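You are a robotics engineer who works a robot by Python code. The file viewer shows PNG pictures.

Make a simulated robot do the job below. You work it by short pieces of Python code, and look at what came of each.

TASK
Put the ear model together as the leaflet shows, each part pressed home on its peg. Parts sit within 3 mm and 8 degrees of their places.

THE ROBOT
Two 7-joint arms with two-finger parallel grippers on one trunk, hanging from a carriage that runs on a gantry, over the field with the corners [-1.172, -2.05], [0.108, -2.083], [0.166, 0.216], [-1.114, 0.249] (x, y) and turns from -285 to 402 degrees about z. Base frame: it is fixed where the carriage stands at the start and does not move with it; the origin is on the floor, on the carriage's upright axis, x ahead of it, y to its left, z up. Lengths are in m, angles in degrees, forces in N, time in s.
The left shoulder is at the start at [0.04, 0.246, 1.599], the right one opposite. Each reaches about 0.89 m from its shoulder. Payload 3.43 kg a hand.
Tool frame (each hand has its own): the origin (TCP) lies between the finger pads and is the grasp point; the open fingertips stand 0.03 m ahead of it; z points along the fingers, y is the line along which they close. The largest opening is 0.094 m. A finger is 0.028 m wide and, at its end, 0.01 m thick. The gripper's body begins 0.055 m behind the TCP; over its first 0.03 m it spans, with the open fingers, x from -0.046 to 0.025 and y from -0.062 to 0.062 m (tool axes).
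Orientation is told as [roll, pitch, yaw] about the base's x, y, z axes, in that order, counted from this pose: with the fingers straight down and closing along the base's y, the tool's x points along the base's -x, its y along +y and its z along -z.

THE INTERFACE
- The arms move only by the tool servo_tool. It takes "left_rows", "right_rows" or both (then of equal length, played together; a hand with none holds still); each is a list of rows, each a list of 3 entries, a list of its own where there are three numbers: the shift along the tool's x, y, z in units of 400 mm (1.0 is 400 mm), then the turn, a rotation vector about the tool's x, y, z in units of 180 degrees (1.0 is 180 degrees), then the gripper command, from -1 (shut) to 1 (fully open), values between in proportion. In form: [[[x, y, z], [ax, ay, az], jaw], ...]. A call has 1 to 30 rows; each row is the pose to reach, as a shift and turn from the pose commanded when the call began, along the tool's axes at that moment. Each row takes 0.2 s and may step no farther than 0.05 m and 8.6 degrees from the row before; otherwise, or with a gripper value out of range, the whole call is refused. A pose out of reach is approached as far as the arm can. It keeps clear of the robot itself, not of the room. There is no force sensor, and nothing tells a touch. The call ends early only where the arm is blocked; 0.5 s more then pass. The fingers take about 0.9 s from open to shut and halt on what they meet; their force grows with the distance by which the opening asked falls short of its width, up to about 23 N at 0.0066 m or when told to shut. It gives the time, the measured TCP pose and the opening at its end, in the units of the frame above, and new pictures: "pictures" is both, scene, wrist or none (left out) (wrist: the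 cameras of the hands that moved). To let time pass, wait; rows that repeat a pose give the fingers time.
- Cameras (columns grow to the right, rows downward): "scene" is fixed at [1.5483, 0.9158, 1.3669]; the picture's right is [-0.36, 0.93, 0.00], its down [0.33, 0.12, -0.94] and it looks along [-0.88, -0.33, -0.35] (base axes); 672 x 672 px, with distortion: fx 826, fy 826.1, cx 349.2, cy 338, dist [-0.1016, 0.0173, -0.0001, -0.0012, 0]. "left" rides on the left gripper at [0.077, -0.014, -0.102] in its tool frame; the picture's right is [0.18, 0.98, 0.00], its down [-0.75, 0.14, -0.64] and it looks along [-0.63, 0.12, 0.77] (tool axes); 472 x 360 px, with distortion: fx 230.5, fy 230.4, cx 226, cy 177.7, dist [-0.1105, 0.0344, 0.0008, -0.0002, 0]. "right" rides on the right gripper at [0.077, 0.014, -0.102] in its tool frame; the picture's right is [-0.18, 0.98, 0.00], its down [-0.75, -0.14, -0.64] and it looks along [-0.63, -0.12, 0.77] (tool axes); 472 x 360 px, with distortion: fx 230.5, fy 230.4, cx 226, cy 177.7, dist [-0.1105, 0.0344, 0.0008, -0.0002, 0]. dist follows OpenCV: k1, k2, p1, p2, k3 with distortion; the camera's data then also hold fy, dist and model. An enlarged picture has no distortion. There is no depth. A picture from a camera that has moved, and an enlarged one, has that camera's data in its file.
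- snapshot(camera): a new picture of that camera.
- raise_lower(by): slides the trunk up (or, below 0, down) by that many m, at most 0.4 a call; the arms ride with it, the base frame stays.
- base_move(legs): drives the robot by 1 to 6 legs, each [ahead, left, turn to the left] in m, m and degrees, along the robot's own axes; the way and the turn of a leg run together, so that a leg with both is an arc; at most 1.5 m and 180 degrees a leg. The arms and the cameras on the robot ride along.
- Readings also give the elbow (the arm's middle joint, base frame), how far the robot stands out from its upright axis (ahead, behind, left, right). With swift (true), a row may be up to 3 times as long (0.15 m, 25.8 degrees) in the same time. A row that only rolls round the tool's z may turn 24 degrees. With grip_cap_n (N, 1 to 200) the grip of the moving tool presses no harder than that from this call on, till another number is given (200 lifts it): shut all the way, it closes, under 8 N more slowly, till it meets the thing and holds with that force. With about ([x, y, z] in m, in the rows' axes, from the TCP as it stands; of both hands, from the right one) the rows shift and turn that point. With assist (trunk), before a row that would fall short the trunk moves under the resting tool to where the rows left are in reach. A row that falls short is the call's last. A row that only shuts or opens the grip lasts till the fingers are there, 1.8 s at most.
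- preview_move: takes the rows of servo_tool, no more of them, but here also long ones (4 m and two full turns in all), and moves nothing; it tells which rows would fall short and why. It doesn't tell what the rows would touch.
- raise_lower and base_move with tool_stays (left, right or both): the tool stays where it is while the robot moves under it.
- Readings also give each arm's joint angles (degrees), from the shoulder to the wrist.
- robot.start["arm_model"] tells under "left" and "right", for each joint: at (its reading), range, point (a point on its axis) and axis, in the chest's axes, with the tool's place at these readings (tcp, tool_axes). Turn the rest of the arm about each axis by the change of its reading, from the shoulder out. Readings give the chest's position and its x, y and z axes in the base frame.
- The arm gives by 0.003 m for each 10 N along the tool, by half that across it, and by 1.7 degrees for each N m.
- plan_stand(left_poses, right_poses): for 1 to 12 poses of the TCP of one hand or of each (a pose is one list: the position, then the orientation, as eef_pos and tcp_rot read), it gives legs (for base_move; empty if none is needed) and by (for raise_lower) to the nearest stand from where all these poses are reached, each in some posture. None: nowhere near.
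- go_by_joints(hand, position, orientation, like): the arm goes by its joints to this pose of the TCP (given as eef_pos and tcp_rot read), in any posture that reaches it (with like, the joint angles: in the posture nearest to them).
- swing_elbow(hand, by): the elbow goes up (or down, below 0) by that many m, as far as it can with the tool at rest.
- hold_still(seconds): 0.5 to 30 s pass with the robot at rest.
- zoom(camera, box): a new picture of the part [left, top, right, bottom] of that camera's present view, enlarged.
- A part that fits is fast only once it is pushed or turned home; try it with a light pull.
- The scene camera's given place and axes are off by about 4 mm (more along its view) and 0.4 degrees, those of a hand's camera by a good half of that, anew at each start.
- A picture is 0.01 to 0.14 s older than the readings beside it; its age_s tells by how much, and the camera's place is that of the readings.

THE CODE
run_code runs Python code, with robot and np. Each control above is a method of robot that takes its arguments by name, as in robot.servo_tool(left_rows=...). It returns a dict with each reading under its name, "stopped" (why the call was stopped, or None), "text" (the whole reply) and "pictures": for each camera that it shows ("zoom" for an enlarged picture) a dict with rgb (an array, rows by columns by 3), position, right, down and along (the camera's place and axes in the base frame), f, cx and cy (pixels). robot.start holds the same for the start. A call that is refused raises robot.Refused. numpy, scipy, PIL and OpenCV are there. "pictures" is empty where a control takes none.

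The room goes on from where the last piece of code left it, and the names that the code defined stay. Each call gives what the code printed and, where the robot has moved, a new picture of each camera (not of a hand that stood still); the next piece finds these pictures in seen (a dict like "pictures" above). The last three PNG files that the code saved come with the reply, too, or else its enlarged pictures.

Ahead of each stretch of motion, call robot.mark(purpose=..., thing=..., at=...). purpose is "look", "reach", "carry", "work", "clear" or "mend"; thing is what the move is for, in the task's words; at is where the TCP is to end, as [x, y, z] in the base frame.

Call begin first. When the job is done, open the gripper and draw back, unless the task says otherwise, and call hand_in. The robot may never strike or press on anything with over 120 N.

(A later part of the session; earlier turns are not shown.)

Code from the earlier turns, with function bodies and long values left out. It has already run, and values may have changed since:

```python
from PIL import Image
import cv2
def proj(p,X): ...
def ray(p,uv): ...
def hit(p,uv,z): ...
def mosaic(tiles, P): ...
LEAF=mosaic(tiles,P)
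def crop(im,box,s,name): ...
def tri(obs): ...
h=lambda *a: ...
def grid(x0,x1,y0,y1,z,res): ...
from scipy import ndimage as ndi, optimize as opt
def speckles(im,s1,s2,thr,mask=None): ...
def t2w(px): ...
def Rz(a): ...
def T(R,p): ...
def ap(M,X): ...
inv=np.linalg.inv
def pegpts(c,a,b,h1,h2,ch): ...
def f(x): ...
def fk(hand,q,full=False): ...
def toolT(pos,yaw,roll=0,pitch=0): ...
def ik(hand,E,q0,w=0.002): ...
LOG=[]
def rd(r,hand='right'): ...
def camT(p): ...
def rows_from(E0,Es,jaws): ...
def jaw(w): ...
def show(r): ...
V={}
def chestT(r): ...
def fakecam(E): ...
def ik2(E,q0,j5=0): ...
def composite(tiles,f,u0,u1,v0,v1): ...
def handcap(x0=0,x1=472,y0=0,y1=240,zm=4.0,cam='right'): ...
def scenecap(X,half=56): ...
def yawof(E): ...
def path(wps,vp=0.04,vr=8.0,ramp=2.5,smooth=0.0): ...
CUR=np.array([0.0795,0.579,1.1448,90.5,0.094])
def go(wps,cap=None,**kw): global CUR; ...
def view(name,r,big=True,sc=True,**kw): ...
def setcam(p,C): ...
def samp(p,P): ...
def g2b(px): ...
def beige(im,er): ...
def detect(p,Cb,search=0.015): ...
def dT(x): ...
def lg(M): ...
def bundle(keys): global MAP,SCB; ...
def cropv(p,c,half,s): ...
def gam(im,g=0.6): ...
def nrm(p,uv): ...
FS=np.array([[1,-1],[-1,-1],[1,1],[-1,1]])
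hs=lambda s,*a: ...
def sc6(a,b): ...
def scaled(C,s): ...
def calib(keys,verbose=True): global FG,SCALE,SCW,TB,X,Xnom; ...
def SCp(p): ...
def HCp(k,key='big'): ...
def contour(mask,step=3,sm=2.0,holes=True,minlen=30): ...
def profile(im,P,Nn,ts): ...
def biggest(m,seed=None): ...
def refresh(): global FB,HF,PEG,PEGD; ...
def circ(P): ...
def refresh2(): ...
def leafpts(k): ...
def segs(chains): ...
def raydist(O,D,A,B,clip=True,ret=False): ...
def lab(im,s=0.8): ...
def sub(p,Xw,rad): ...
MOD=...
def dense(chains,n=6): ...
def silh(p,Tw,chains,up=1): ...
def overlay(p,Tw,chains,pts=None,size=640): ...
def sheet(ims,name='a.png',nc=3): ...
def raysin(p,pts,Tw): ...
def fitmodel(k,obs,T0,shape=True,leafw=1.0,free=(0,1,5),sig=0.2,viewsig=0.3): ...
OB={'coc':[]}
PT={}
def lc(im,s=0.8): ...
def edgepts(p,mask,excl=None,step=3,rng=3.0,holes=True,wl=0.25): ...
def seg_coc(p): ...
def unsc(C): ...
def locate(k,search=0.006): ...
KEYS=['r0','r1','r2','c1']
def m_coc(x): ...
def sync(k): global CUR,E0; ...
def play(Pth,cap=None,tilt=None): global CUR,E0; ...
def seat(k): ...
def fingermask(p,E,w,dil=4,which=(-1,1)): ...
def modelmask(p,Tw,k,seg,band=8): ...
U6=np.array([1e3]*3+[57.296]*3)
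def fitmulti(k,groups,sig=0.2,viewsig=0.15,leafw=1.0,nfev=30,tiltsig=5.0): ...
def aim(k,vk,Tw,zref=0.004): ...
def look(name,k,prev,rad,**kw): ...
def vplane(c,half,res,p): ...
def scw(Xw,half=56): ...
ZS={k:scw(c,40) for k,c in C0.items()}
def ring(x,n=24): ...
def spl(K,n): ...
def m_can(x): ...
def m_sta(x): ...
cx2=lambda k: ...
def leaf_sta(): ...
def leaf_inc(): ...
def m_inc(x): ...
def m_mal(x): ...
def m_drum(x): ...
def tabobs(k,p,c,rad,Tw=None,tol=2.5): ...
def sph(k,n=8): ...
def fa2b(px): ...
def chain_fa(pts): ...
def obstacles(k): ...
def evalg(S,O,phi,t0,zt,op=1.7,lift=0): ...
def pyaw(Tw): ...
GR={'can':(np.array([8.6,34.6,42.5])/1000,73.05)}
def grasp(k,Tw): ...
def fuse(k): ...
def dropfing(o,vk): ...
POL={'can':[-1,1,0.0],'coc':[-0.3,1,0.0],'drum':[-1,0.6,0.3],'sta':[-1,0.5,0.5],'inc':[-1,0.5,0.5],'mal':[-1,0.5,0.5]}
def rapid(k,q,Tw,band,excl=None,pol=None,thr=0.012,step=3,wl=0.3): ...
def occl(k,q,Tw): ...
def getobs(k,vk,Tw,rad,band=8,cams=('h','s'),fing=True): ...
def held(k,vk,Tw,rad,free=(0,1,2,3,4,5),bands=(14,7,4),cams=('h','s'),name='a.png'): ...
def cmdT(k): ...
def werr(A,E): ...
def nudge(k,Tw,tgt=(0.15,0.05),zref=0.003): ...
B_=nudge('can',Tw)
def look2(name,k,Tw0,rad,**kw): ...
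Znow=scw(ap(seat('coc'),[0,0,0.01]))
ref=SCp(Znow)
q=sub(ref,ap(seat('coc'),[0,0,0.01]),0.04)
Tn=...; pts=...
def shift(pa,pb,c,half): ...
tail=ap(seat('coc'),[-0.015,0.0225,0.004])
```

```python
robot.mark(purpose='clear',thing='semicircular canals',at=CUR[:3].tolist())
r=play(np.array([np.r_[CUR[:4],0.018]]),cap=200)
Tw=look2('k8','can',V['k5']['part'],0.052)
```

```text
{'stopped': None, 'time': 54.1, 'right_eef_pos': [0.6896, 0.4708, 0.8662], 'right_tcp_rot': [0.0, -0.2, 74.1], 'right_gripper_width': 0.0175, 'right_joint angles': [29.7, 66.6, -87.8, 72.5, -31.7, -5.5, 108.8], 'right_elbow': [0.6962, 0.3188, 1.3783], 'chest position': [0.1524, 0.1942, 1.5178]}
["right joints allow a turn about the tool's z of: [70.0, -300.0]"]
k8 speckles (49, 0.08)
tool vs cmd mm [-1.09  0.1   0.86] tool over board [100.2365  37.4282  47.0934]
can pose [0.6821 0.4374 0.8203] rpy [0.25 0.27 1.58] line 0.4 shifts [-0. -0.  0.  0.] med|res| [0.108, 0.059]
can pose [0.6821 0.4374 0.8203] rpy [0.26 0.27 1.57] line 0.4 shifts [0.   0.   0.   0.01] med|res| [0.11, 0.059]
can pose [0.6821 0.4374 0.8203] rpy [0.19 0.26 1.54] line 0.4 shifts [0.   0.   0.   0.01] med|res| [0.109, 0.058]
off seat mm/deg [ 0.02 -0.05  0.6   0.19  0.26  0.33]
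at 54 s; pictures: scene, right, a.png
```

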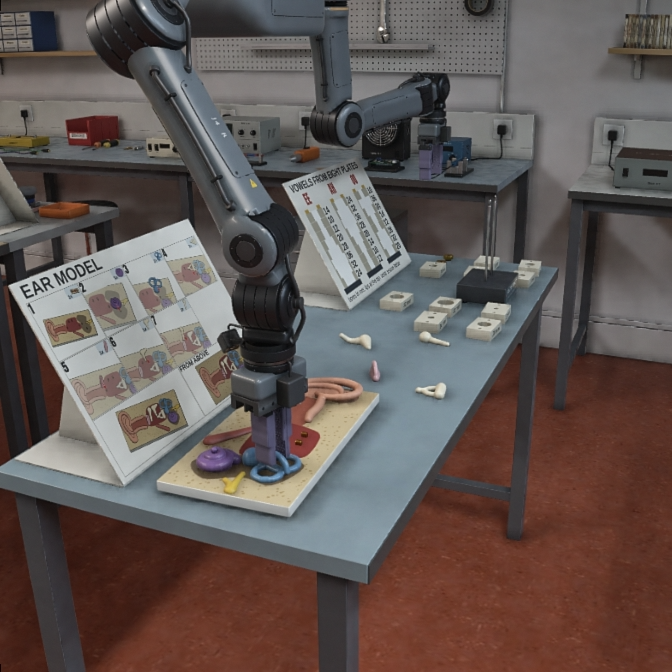

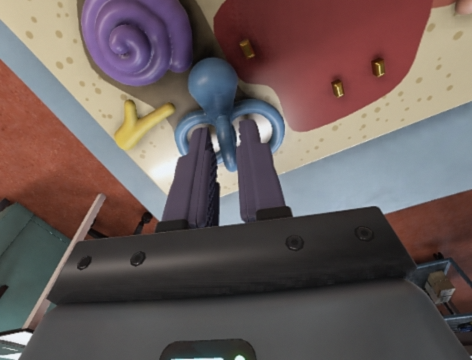

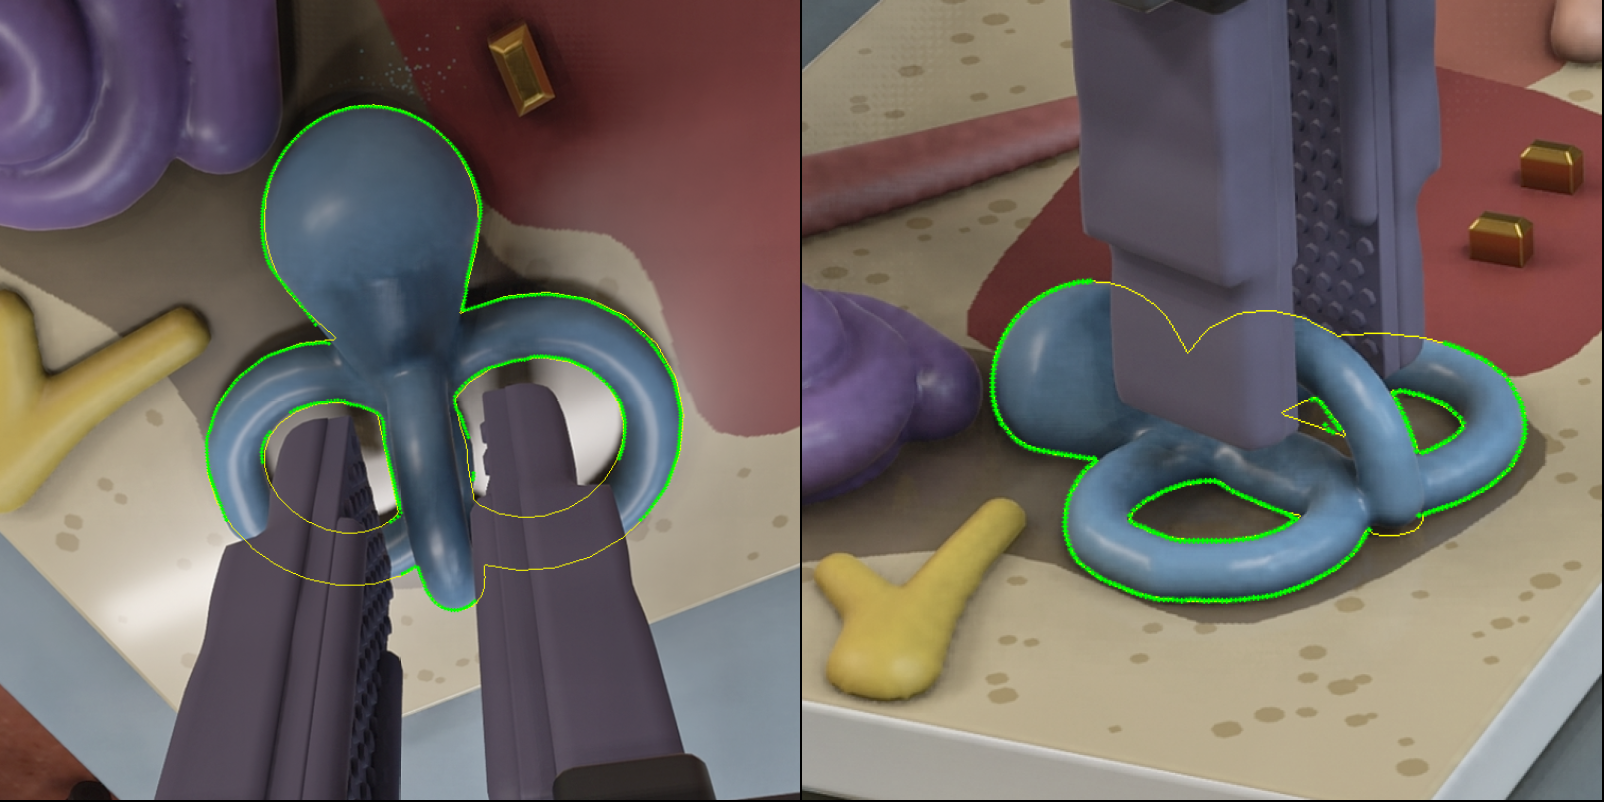

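```python
calib(['r0','r1','r2','c1','c2','c7','k2','k3','k8'],False); refresh2(); ZT=TB[2,3]-0.0199; ZP=0.0006; print(TB[:3,3],SCALE)
k='sta'; PT[k][2,3]=ZT+ZP; c=ap(PT[k],MOD[k]['c'])
OB[k]=[tabobs(k,p,c,0.045,PT[k],1.5) for p in (SCp(ZS[k]),HCp('r1'),HCp('r2'))]
PT[k]=fitmulti(k,[(OB[k],PT[k],(0,1,5))],nfev=15,viewsig=0.1)[0]; print(MOD[k]['x'].round(1))
S,O=sph(k)+[0,0,0.6,0],obstacles(k)
for p in (153,156,159,162,165):
    for t in (12,16,20):
        r_=evalg(S,O,p,t,1.5,op=2.0); print(p,t,r_['w'],r_['mid'],r_['ang'],r_['cl'],np.array(r_['ct']),np.array(r_['cz']))
```

```text
[0.5905 0.4318 0.8195] 1.0030987113326173
sta cost 89.7 line 0.84 med [0.044, 0.028, 0.025, 0.074]
   [0.3354 0.6037 0.8002] [ 0.    0.   98.74] [-0.05  0.05  0.    0.02  0.05 -0.01]
[ 14.9   4.2   8.6  14.3   8.6   4.9  -6.6  12.9   2.9   5.1 -12.2  11.9   2.7   4.6 -20.1   9.1   2.7   4.6 -27.6  -1.7   2.5   4.5 -26.9   2.7   5.5 -35.8
   2.7   4.8   5.5]
153 12 52.8 11.0 3.6 [16.9  1.7] [16.2 13.2] [3.3 4.8]
153 16 52.8 11.0 3.6 [20.6  2.4] [16.2 13.2] [3.3 4.8]
153 20 52.8 11.0 3.6 [19.4  2.4] [16.2 13.2] [3.3 4.8]
156 12 52.9 11.8 2.0 [19.1  0.7] [14.5 13.6] [3.3 4.8]
156 16 52.9 11.8 2.0 [21.4  2.5] [14.5 13.6] [3.3 4.8]
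156 20 52.9 11.8 2.0 [17.4  2.5] [14.5 13.6] [3.3 4.8]
159 12 52.9 12.5 2.0 [21.5 -0.5] [12.8 13.9] [3.3 4.8]
159 16 52.9 12.5 2.0 [19.3  2.4] [12.8 13.9] [3.3 4.8]
159 20 52.9 12.5 2.0 [15.3  2.4] [12.8 13.9] [3.3 4.8]
162 12 52.8 13.2 3.7 [21.  -1.6] [11.1 14.1] [3.3 4.8]
162 16 52.8 13.2 3.7 [17.   2.3] [11.1 14.1] [3.3 4.8]
162 20 52.8 13.2 3.7 [13.   2.3] [11.1 14.1] [3.3 4.8]
165 12 52.6 13.8 5.8 [18.6 -2.8] [ 9.3 14.4] [3.3 4.8]
165 16 52.6 13.8 5.8 [14.6  1.2] [ 9.3 14.4] [3.3 4.8]
165 20 52.6 13.8 5.8 [10.6  2.1] [ 9.3 14.4] [3.3 4.8]
at 54 s; pictures: none, as the robot has not moved
```

```python
def gspec(phi,t0,mid,z,flip=False):
    n=np.array([np.cos(np.radians(phi)),np.sin(np.radians(phi))]); t=np.array([-n[1],n[0]])
    return np.r_[mid*n+t0*t,z]/1000,phi+(90 if flip else -90)
GR['sta']=gspec(157.5,18,12.15,30.9)
def tail(wps,first=None,cap=None,t=(3,1,0),**kw):
    W=[np.array(w,float) for w in wps]; e=W[-1].copy(); W[-1]=e+[0,0,0.006,0,0]
    Pth=path([CUR if first is None else first]+W,ramp=kw.pop('ramp',2.0),**kw)
    Pth=np.vstack(([first] if first is not None else [])+[Pth]+[e+[0,0,d/1000,0,0] for d in t]); return play(Pth,cap)
sync('k8'); g=grasp('sta',PT['sta']); print(g)
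robot.mark(purpose='reach',thing='stapes',at=g[:3].tolist())
r=tail([(CUR[0],CUR[1],0.888,CUR[3],0.02),(0.64,0.495,0.915,86,0.04),(0.46,0.565,0.915,135,0.066),(g[0]+0.008,g[1],0.88,g[3]-2,0.066),(g[0],g[1],0.848,g[3],0.066)])
v=view('s1',r); v['det']=None; fuse('s1'); print((v['Et'][:3,3]-CUR[:3])*1000)
```

```text
[  0.3499   0.5877   0.8311 166.2362]
{'stopped': None, 'time': 57.9, 'right_eef_pos': [0.348, 0.5877, 0.8487], 'right_tcp_rot': [0.2, -0.1, 166.0], 'right_gripper_width': 0.0656, 'right_joint angles': [47.8, 28.2, -101.0, 68.1, -46.1, -22.2, 49.2], 'right_elbow': [0.5276, 0.4673, 1.3025], 'chest position': [0.1519, 0.1928, 1.5192]}
["right joints allow a turn about the tool's z of: [270.0, -250.0]"]
[-1.1643 -0.1182  0.5741]
at 58 s; pictures: scene, right, 527_zoom.png, 528_zoom.png, 529_zoom.png
```

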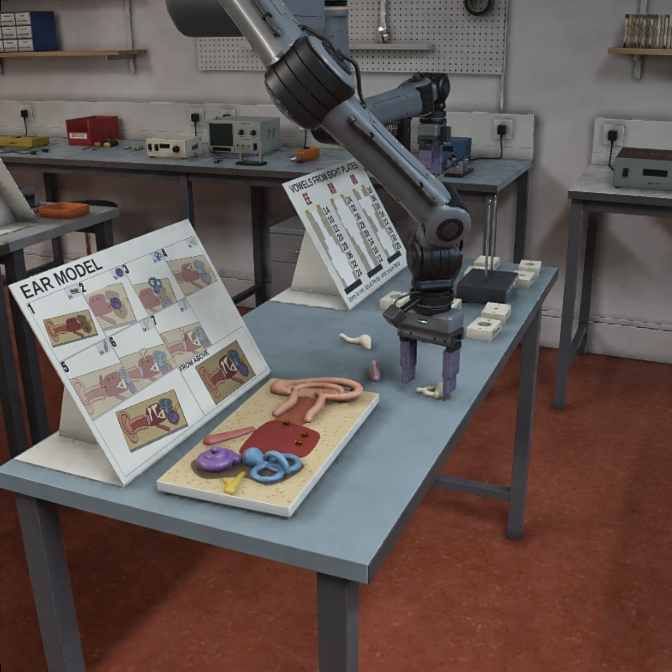

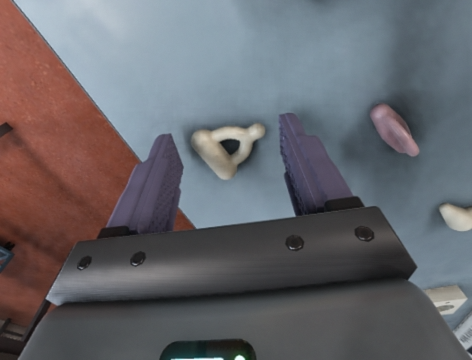

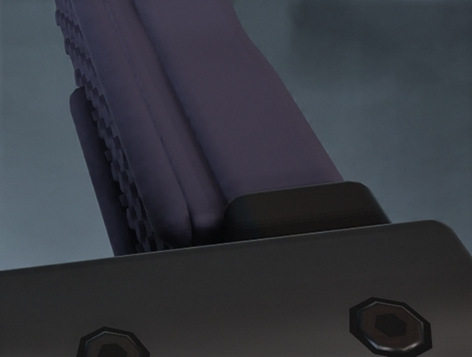

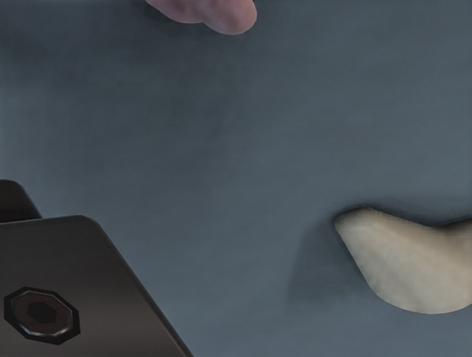

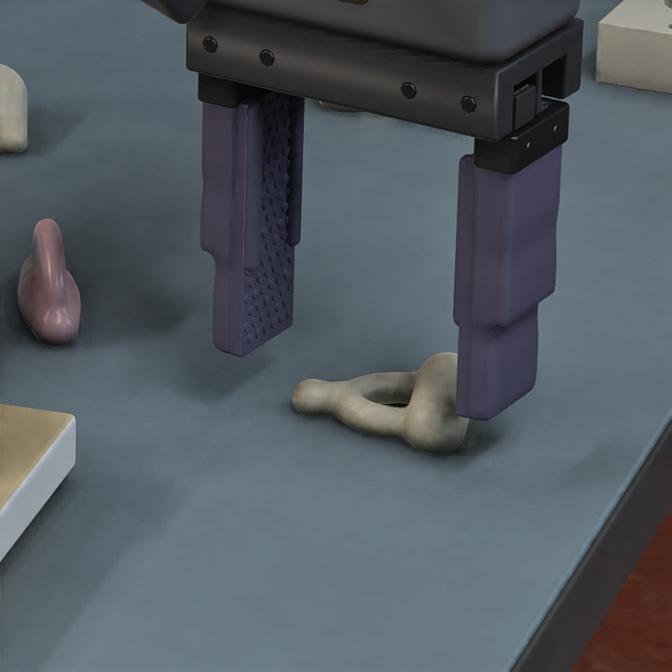

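```python
def padpts(w): return FG-FS[:,[0,1,1]]*[0,(0.094-w)/2,0]
def cornerview(vk,name='b.png'):
    v=V[vk]; p=SCp(v['sc']); uv=proj(p,ap(v['Et'],padpts(v['w']))); ims=[]
    for j,u in enumerate(uv):
        im,o=cropv(p,u,20,10); im=gam(im,0.6).copy(); c=(u-o[:2]+0.5)*10-0.5
        cv2.drawMarker(im,tuple(np.round(c).astype(int).tolist()),(255,255,0),cv2.MARKER_CROSS,16,1); ims.append(im)
    v['cuv']=uv; return np.hstack(ims)
def toolfix(vk,k,Tw,rad,corners=None):
    v=V[vk]; Ep=fuse(vk).copy(); A,B=segs(MOD[k]['f'](MOD[k]['x']))
    for band in (14,6,4):
        q=sub(HCp(vk),ap(Tw,MOD[k]['c']),rad); pts=rapid(k,q,Tw,band,fingermask(q,v['Et'],v['w']),[1,-1,0.6] if k in('sta','inc','mal') else [1,0,0.2])
        def f(x):
            E=Ep@dT(x*sc6(1,1)); o=[x/[0.7,0.7,0.7,0.07,0.07,0.07],raydist(*raysin(setcam(q,E@X),pts,Tw),A,B)/0.15*np.sqrt(15/len(pts))]
            for j,uv in (corners or {}).items(): o.append((proj(SCp(v['sc']),ap(E,padpts(v['w'])[j]))-uv)/1.0)
            return np.concatenate(o)
        r=opt.least_squares(f,np.zeros(6),loss='soft_l1'); v['Et']=Ep@dT(r.x*sc6(1,1))
    print('tool fix',r.x.round(2),'tool',v['Et'][:3,3],'vs cmd',((v['Et'][:3,3]-v['cmd'][:3])*1000).round(2),'sd',np.sqrt(np.diag(inv(r.jac.T@r.jac)))[:3].round(2))
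    return overlay(setcam(q,v['Et']@X),Tw,MOD[k]['f'](MOD[k]['x']),pts,798)
im=toolfix('s1','sta',PT['sta'],0.04); cv=cornerview('s1')
q=sub(HCp('s1'),ap(PT['drum'],[0,0,0.01]),0.035)
Image.fromarray(np.vstack([np.hstack([im,overlay(q,None,None,size=798)]),cv])).save('b.png')
```

```text
tool fix [ 0.47 -0.21  0.38  0.   -0.   -0.  ] tool [0.3493 0.5876 0.8482] vs cmd [-0.66 -0.02  0.2 ] sd [0.2  0.09 0.31]
at 58 s; pictures: b.png
```

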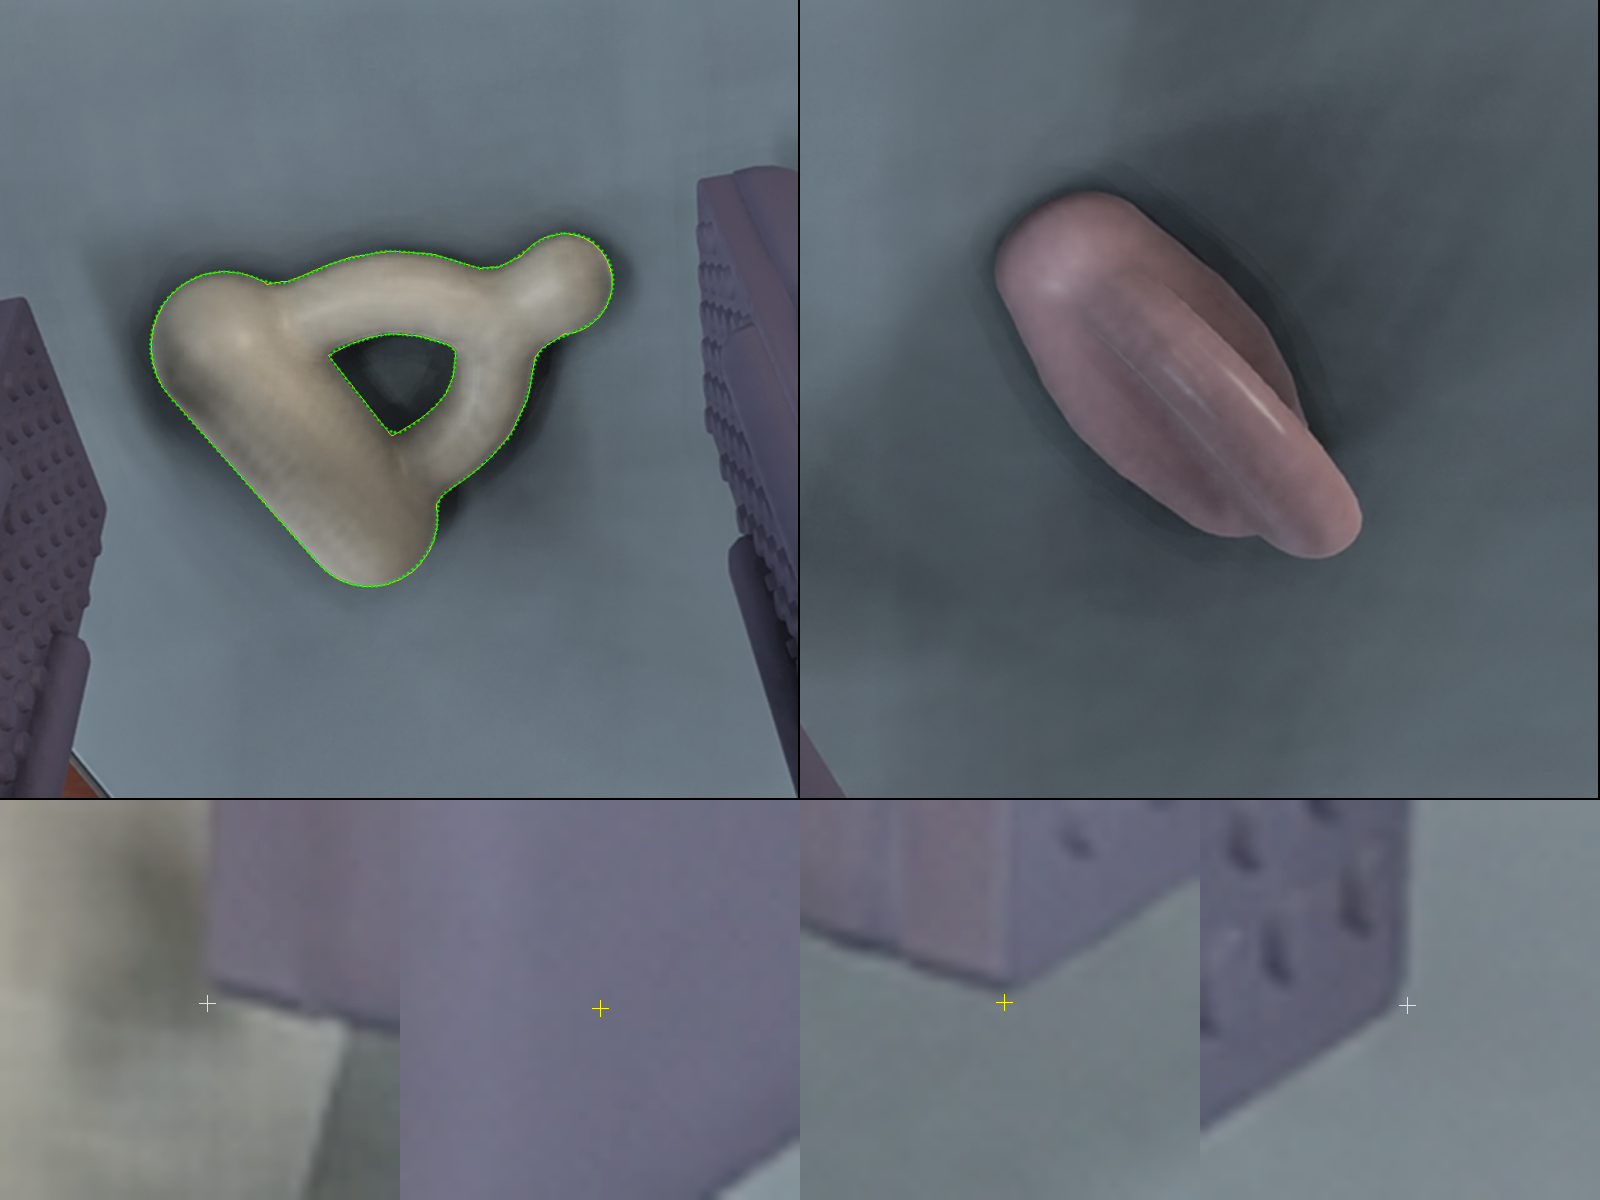

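```python
def seatp(k): return seat(k)@T(np.eye(3),[0,0,ZP])
sync('s1'); g=grasp('sta',PT['sta']); g[2]-=0.0001
robot.mark(purpose='reach',thing='stapes',at=g[:3].tolist())
r=play(np.array([np.r_[g[:2],g[2]+d/1000,g[3],w] for d,w in ((12,0.061),(5,0.060),(1.5,0.060),(0,0.060),(0,0))]))
G=inv(toolT(g[:3],g[3]))@PT['sta']
if 0.049<r['right_gripper_width']<0.055:
    h_=grasp('sta',seatp('sta')); h_[2]+=0.009
    robot.mark(purpose='carry',thing='stapes',at=h_[:3].tolist())
    r=tail([(g[0]+0.002,g[1],0.86,g[3]-2,0),(0.42,0.565,0.90,145,0),(0.55,0.48,0.905,100,0),(h_[0]-0.008,h_[1]+0.003,0.892,h_[3]+3,0),(*h_,0)])
    Tw=look('s2','sta',G,0.04)
```

```text
{'stopped': None, 'time': 60.2, 'right_eef_pos': [0.3511, 0.5884, 0.8317], 'right_tcp_rot': [0.0, 0.1, 166.2], 'right_gripper_width': 0.0507, 'right_joint angles': [46.4, 26.1, -101.5, 63.5, -44.1, -21.0, 46.9], 'right_elbow': [0.5179, 0.4638, 1.2929], 'chest position': [0.1519, 0.1929, 1.5192]}
["right joints allow a turn about the tool's z of: [270.0, -250.0]"]
{'stopped': None, 'time': 64.4, 'right_eef_pos': [0.6384, 0.4178, 0.8595], 'right_tcp_rot': [-0.3, -0.1, 68.8], 'right_gripper_width': 0.0507, 'right_joint angles': [22.5, 68.8, -87.0, 84.1, -26.0, -14.6, 117.3], 'right_elbow': [0.7021, 0.298, 1.3803], 'chest position': [0.1519, 0.1929, 1.5191]}
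["right joints allow a turn about the tool's z of: [60.0, -310.0]"]
s2 speckles (65, 0.08)
tool vs cmd mm [ 0.66  1.09 -0.2 ] rpy [-0.25 -0.18 68.89]
sta pose [0.6575 0.4307 0.8292] rpy [0.49 0.24 1.99] line 0.4 shifts [ 0.01  0.   -0.01  0.  ] med|res| [0.071, 0.099]
sta pose [0.6574 0.4307 0.8292] rpy [0.37 0.58 1.63] line 0.4 shifts [ 0.01  0.   -0.01  0.  ] med|res| [0.084, 0.094]
sta pose [0.6574 0.4307 0.8291] rpy [0.06 0.75 1.44] line 0.4 shifts [ 0.01  0.   -0.01  0.  ] med|res| [0.098, 0.071]
off seat mm/deg [1.36 1.94 9.34 0.06 0.75 0.24]
at 64 s; pictures: scene, right, a.png
```

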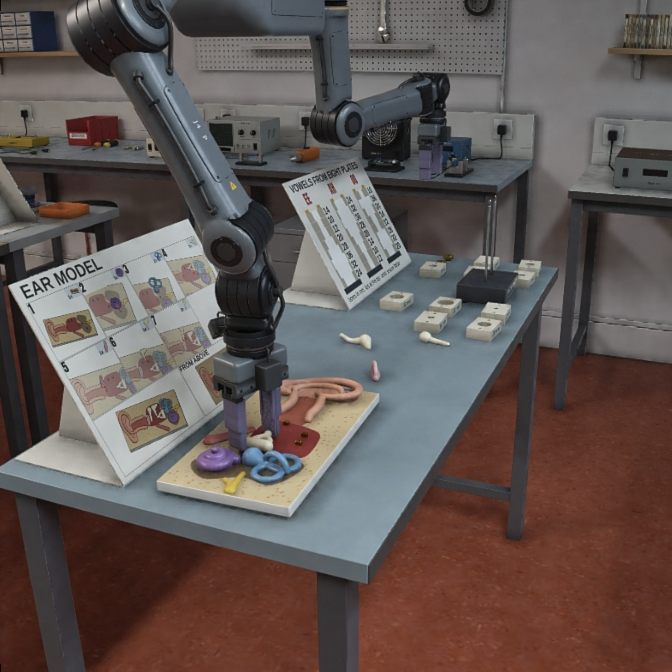

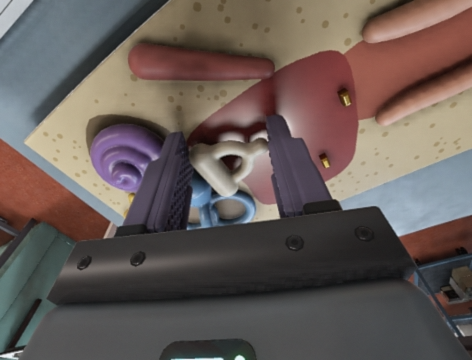

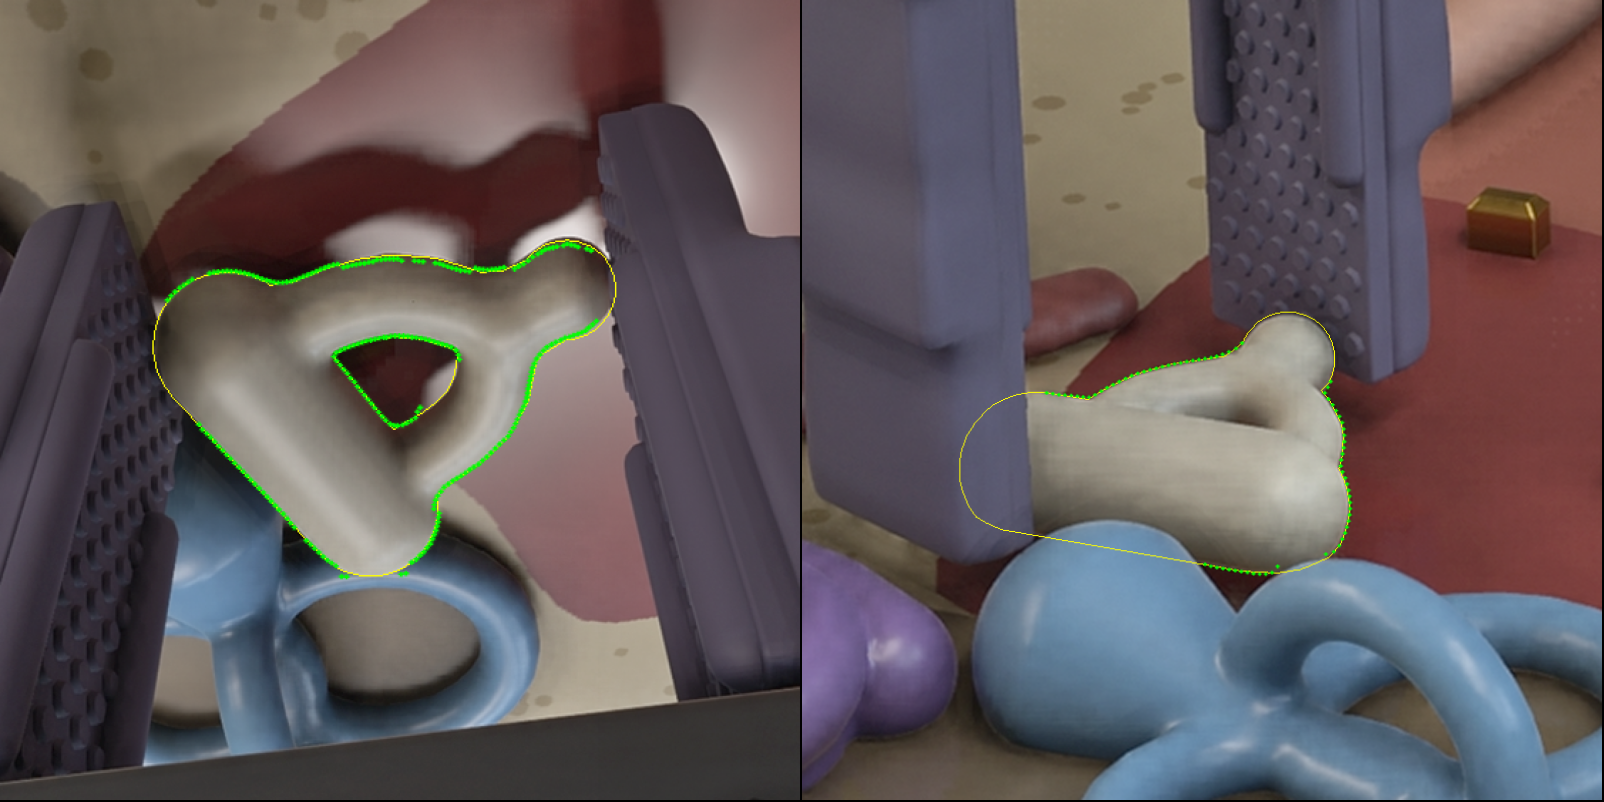

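```python
B_=nudge('sta',Tw,tgt=(0.1,0.0)); B_[2]+=ZP; B_[3]-=0.2
robot.mark(purpose='carry',thing='stapes',at=B_[:3].tolist())
r=play(np.array([np.r_[B_[:2],B_[2]+dz/1000,B_[3],0] for dz in (8.4,7.6,6,4.5,3.2)]))
Tw=look('s3','sta','s2',0.04)
```

```text
{'stopped': None, 'time': 65.7, 'right_eef_pos': [0.6376, 0.4138, 0.8542], 'right_tcp_rot': [0.1, 0.0, 68.7], 'right_gripper_width': 0.0507, 'right_joint angles': [23.6, 67.9, -89.4, 82.8, -24.8, -13.6, 117.9], 'right_elbow': [0.7017, 0.3038, 1.3754], 'chest position': [0.1518, 0.1935, 1.5209]}
["right joints allow a turn about the tool's z of: [60.0, -310.0]"]
s3 speckles (65, 0.08)
tool vs cmd mm [1.07 0.92 0.01] rpy [ 0.14  0.   68.55]
sta pose [0.6563 0.4284 0.824 ] rpy [0.6  0.34 1.4 ] line 0.4 shifts [ 0.01  0.01 -0.01  0.  ] med|res| [0.035, 0.049]
sta pose [0.6563 0.4284 0.824 ] rpy [0.63 0.31 1.43] line 0.4 shifts [ 0.01  0.   -0.01  0.  ] med|res| [0.032, 0.054]
sta pose [0.6563 0.4284 0.824 ] rpy [0.62 0.33 1.42] line 0.4 shifts [ 0.01  0.   -0.01  0.  ] med|res| [0.033, 0.05]
off seat mm/deg [ 0.37 -0.26  4.08  0.61  0.33  0.24]
at 66 s; pictures: scene, right, a.png
```

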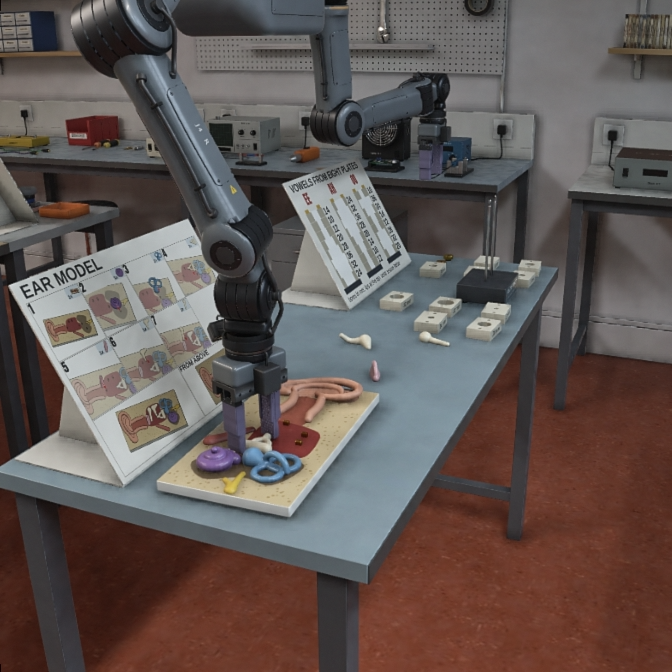

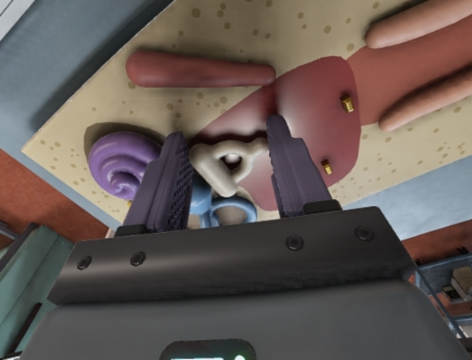

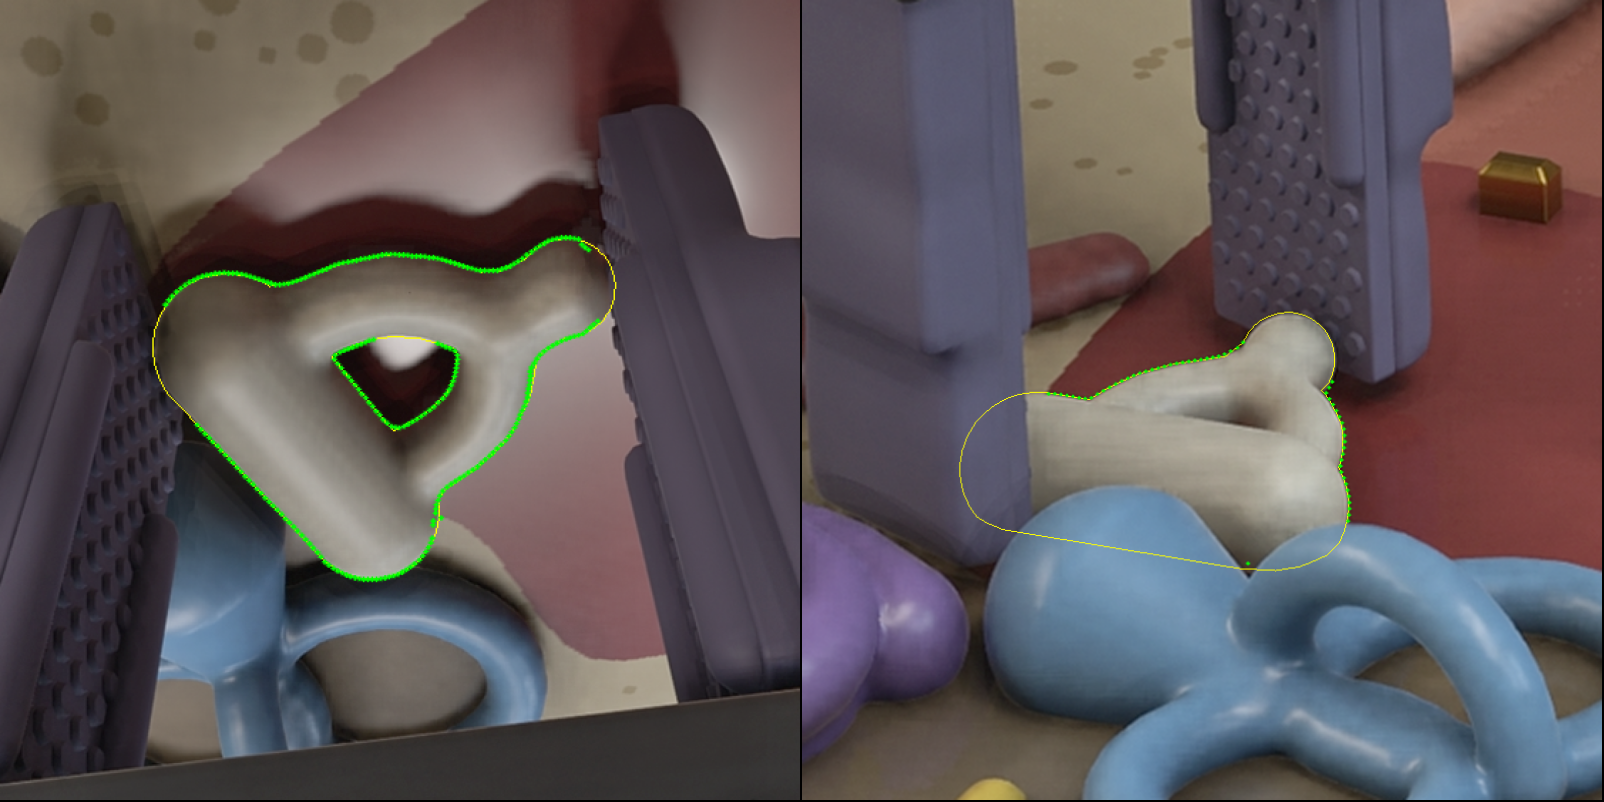

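```python
robot.mark(purpose='work',thing='stapes',at=B_[:3].tolist())
r=play(np.array([np.r_[B_[0]-0.0002,B_[1]+0.0001,B_[2]+dz/1000,B_[3],0] for dz in (1,-1.5,-4,-5.5)]))
Tw=look2('s4','sta',seatp('sta'),0.04)
E=V['s4']['Et']; print('fingertip corners over board',ap(inv(TB)@E,[[x,s*(V['s4']['w']/2+y),0.03] for s in(-1,1) for x in(-.014,.014) for y in(0.001,0.011)])[:,2]*1000)
```

```text
{'stopped': None, 'time': 66.7, 'right_eef_pos': [0.639, 0.4152, 0.8504], 'right_tcp_rot': [0.2, 0.0, 68.7], 'right_gripper_width': 0.0507, 'right_joint angles': [23.3, 67.1, -89.3, 81.7, -24.5, -13.3, 117.7], 'right_elbow': [0.6972, 0.3016, 1.3739], 'chest position': [0.1521, 0.1935, 1.5212]}
["right joints allow a turn about the tool's z of: [60.0, -310.0]"]
s4 speckles (63, 0.114)
tool vs cmd mm [1.33 1.14 4.51] tool over board [ 47.3878 -16.8962  30.4964]
sta pose [0.6563 0.4286 0.8209] rpy [0.19 0.06 1.47] line 0.4 shifts [ 0.01  0.   -0.01  0.  ] med|res| [0.038, 0.047]
sta pose [0.6563 0.4286 0.8209] rpy [0.18 0.05 1.44] line 0.4 shifts [ 0.01  0.   -0.01  0.  ] med|res| [0.037, 0.056]
sta pose [0.6563 0.4286 0.8209] rpy [0.14 0.09 1.46] line 0.4 shifts [ 0.01  0.   -0.01  0.  ] med|res| [0.038, 0.047]
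off seat mm/deg [ 0.14 -0.04  1.11  0.14  0.09  0.27]
fingertip corners over board [0.3942 0.3521 0.3772 0.335  0.6162 0.6583 0.5991 0.6412]
at 67 s; pictures: scene, right, a.png
```

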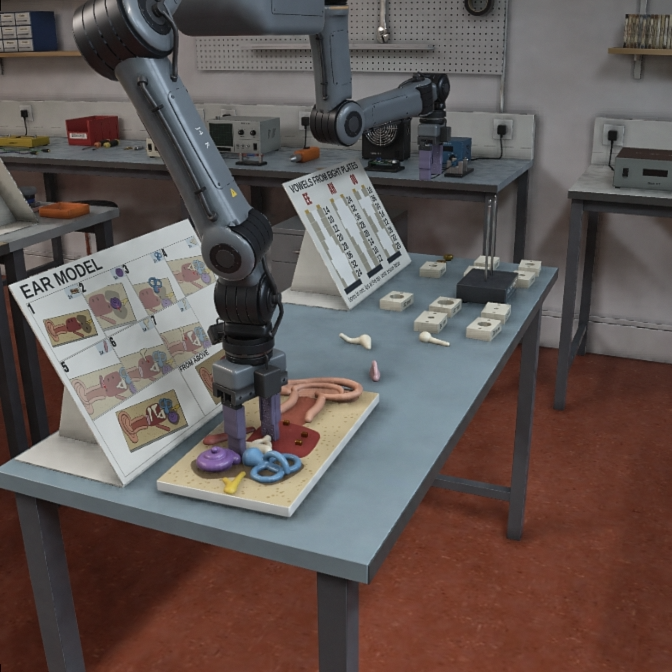

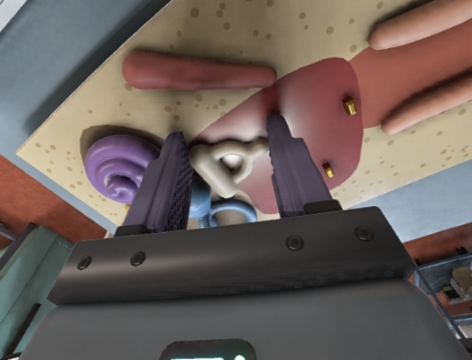

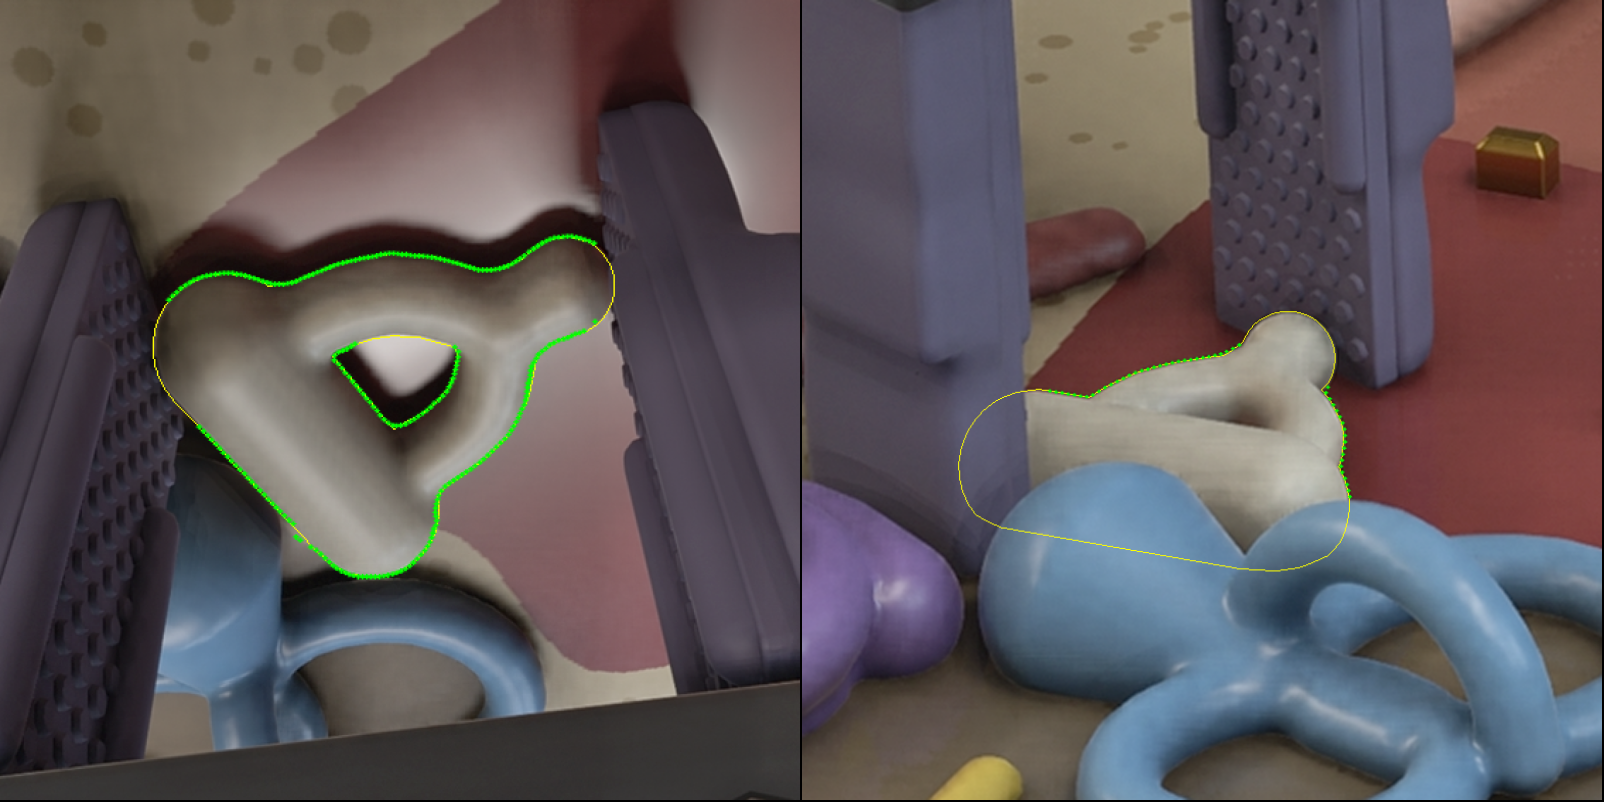

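```python
off=np.r_[0.0009,0.0009,0.0001]   # measured landing offset of the tool at this spot
def bpos(k,u,v_,ztip): return ap(seat(k),[u/1000,v_/1000,(ztip+30)/1000])-off
BY=pyaw(TB); x0_,y0_,yw=CUR[0],CUR[1],CUR[3]; zb=TB[2,3]+0.03
robot.mark(purpose='clear',thing='stapes',at=[x0_,y0_,zb+0.02])
r=play(np.array([[x0_,y0_,zb-0.0015,yw,0],[x0_,y0_,zb+0.0004,yw,0],[x0_,y0_,zb+0.0004,yw,0.0565]]))
p_=bpos('sta',-4.5,0,14)
robot.mark(purpose='work',thing='stapes',at=p_.tolist())
mix=lambda a:np.r_[np.array([x0_,y0_])*(1-a)+p_[:2]*a]
rows_=[[x0_,y0_,zb+0.006,yw,0.0565],[x0_,y0_,zb+0.016,yw,0.0565],[*mix(0.1),zb+0.023,yw+3,0.0],[*mix(0.4),zb+0.025,yw+10,0],[*mix(0.75),zb+0.025,yw+17,0],[*mix(0.95),zb+0.023,90,0],[*mix(1),zb+0.020,90+BY,0]]
rows_+=[[*mix(1),zb+z/1000,90+BY,0] for z in (17,14.5,12,9.5,7.5)]
r=play(np.array(rows_))
Tw=look2('s5','sta',V['s4']['part'],0.04)
```

```text
{'stopped': None, 'time': 68.0, 'right_eef_pos': [0.6387, 0.417, 0.8512], 'right_tcp_rot': [0.1, 0.1, 68.7], 'right_gripper_width': 0.0569, 'right_joint angles': [23.4, 67.1, -89.2, 81.7, -24.8, -13.3, 117.7], 'right_elbow': [0.6972, 0.3016, 1.3739], 'chest position': [0.1518, 0.1935, 1.5209]}
["right joints allow a turn about the tool's z of: [60.0, -310.0]"]
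{'stopped': None, 'time': 70.6, 'right_eef_pos': [0.6533, 0.4302, 0.8637], 'right_tcp_rot': [0.0, 0.0, 91.3], 'right_gripper_width': 0.0, 'right_joint angles': [26.4, 68.5, -90.4, 81.3, -26.6, -11.2, 95.0], 'right_elbow': [0.7019, 0.3075, 1.3824], 'chest position': [0.1523, 0.1936, 1.5213]}
["right joints allow a turn about the tool's z of: [80.0, -280.0]"]
s5 speckles (94, 0.074)
tool vs cmd mm [2.68 2.24 5.86] tool over board [62.932  -3.2707 43.2948]
sta pose [0.6562 0.4288 0.8209] rpy [0.63 0.01 1.27] line 0.4 shifts [0. 0. 0. 0.] med|res| [0.047, 0.06]
sta pose [0.6562 0.4288 0.8209] rpy [0.62 0.02 1.28] line 0.4 shifts [ 0.  0. -0.  0.] med|res| [0.043, 0.056]
sta pose [0.6562 0.4288 0.8209] rpy [0.58 0.09 1.32] line 0.4 shifts [ 0.  0. -0.  0.] med|res| [0.042, 0.059]
off seat mm/deg [ 0.06 -0.    1.01  0.58  0.09  0.11]
at 71 s; pictures: scene, right, a.png
```

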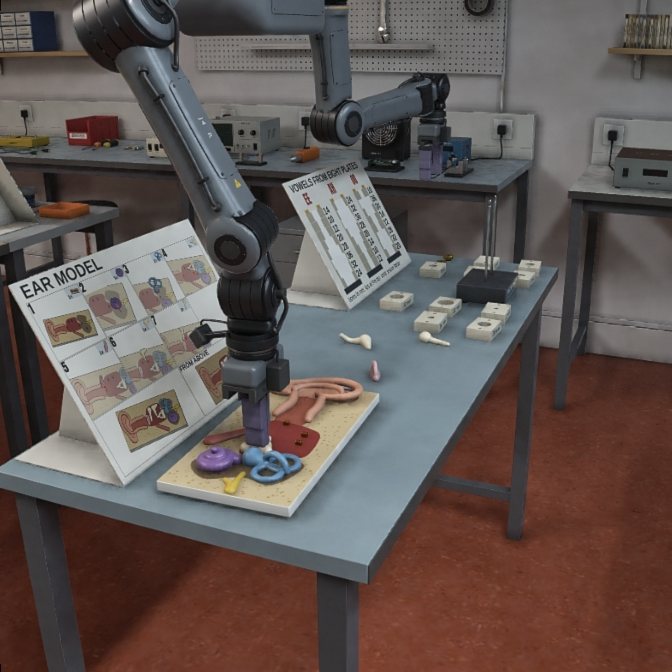

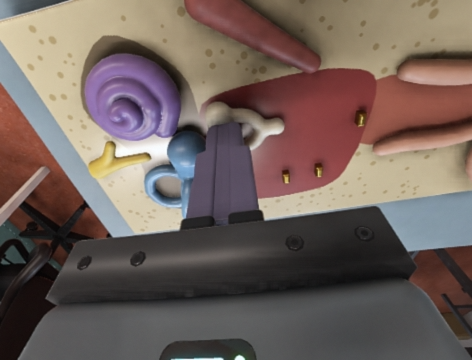

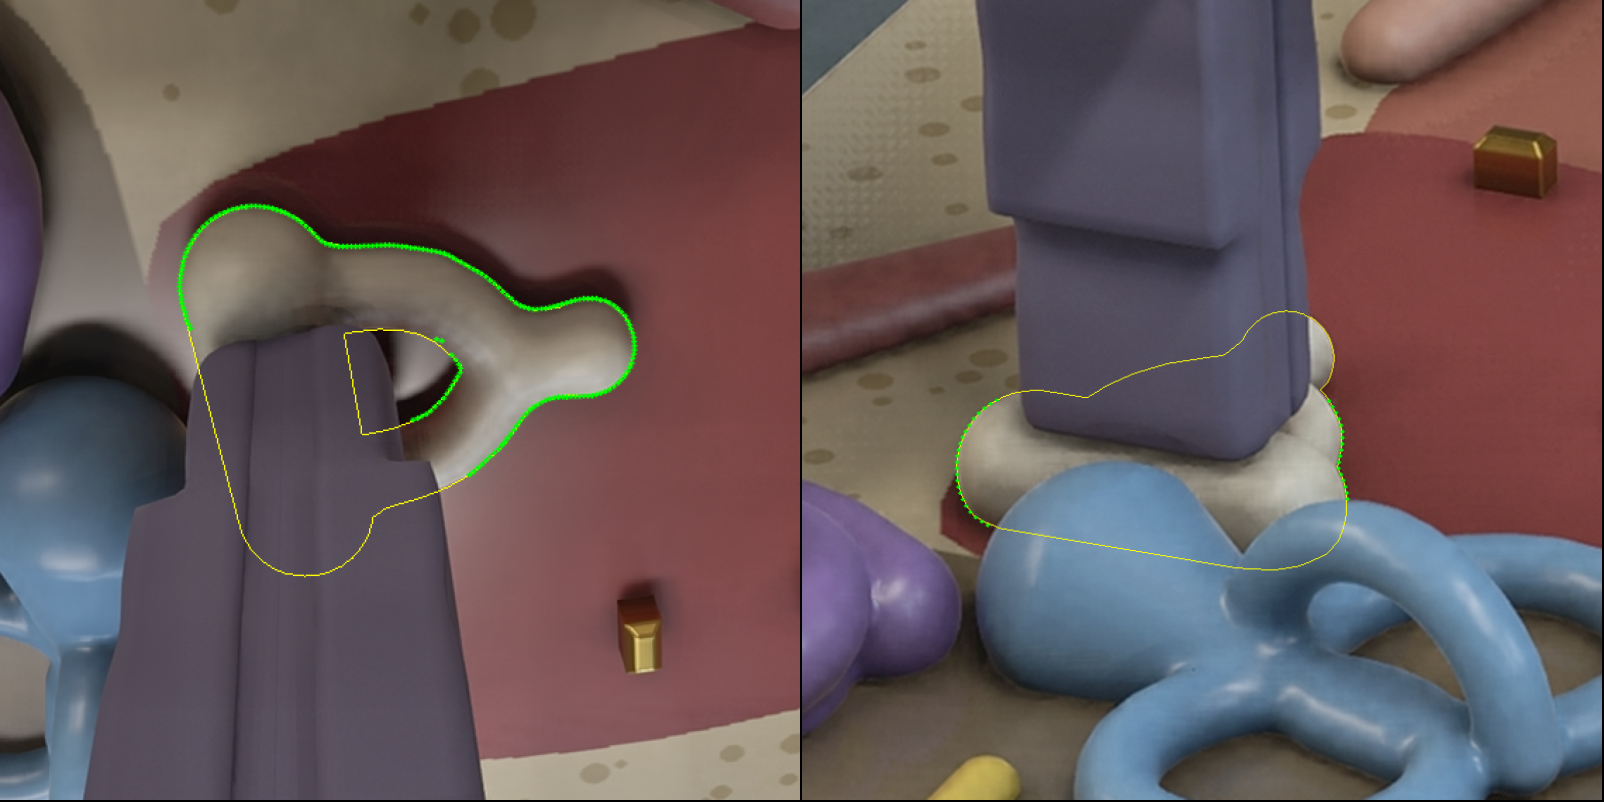

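```python
def lcrop(cx,cy,hf,size=400): return np.array(Image.fromarray(LEAF).crop((cx-hf,cy-hf,cx+hf,cy+hf)).resize((size,size),Image.BICUBIC))
ims=[gam(lcrop(*a),0.75) for a in ((1722,1437,70),(568,1388,70),(565,715,55),(338,938,70),(770,1030,70),(1425,1030,70))]
k='drum'; PT[k][2,3]=ZT+ZP; c=ap(PT[k],MOD[k]['c'])
OB[k]=[tabobs(k,p,c,0.036,PT[k],2.0) for p in (SCp(ZS[k]),HCp('r0'),HCp('s1'))]
PT[k]=fitmulti(k,[(OB[k],PT[k],(0,1,5))],nfev=25,viewsig=0.15)[0]; print(MOD[k]['x'].round(2))
ims+=[overlay(p,PT[k],MOD[k]['f'](MOD[k]['x']),None,398) for p,pts in OB[k]]
sheet(ims,'b.png',nc=3)
P=leafpts('drum'); an=MOD['drum']['x'][0]/20; s_=P@[np.cos(an),np.sin(an)]; t_=P@[-np.sin(an),np.cos(an)]
print('ends',s_.max().round(2),s_.min().round(2))
for a in (-20,-15,-10,-5,0,5,10,15,20):
    m=abs(s_-a)<1.0; print(a,t_[m&(t_>0)].mean().round(2) if (m&(t_>0)).any() else None,t_[m&(t_<0)].mean().round(2) if (m&(t_<0)).any() else None)
```

```text
drum cost 129.1 line 0.94 med [0.056, 0.093, 0.089, 0.156]
   [0.3023 0.4769 0.8002] [  0.     0.   -52.91] [-0.07  0.12  0.3   0.09  0.24  0.  ]
[27.34 19.74  3.49  0.36  6.23  2.6  18.94  6.49 17.87  3.24]
ends 25.11 -24.99
-20 5.57 -5.65
-15 6.21 None
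-10 6.75 None
-5 7.67 -7.94
0 8.04 -8.2
5 7.49 -7.82
10 6.67 -6.88
15 6.07 -6.17
20 5.41 -5.49
at 71 s; pictures: b.png
```

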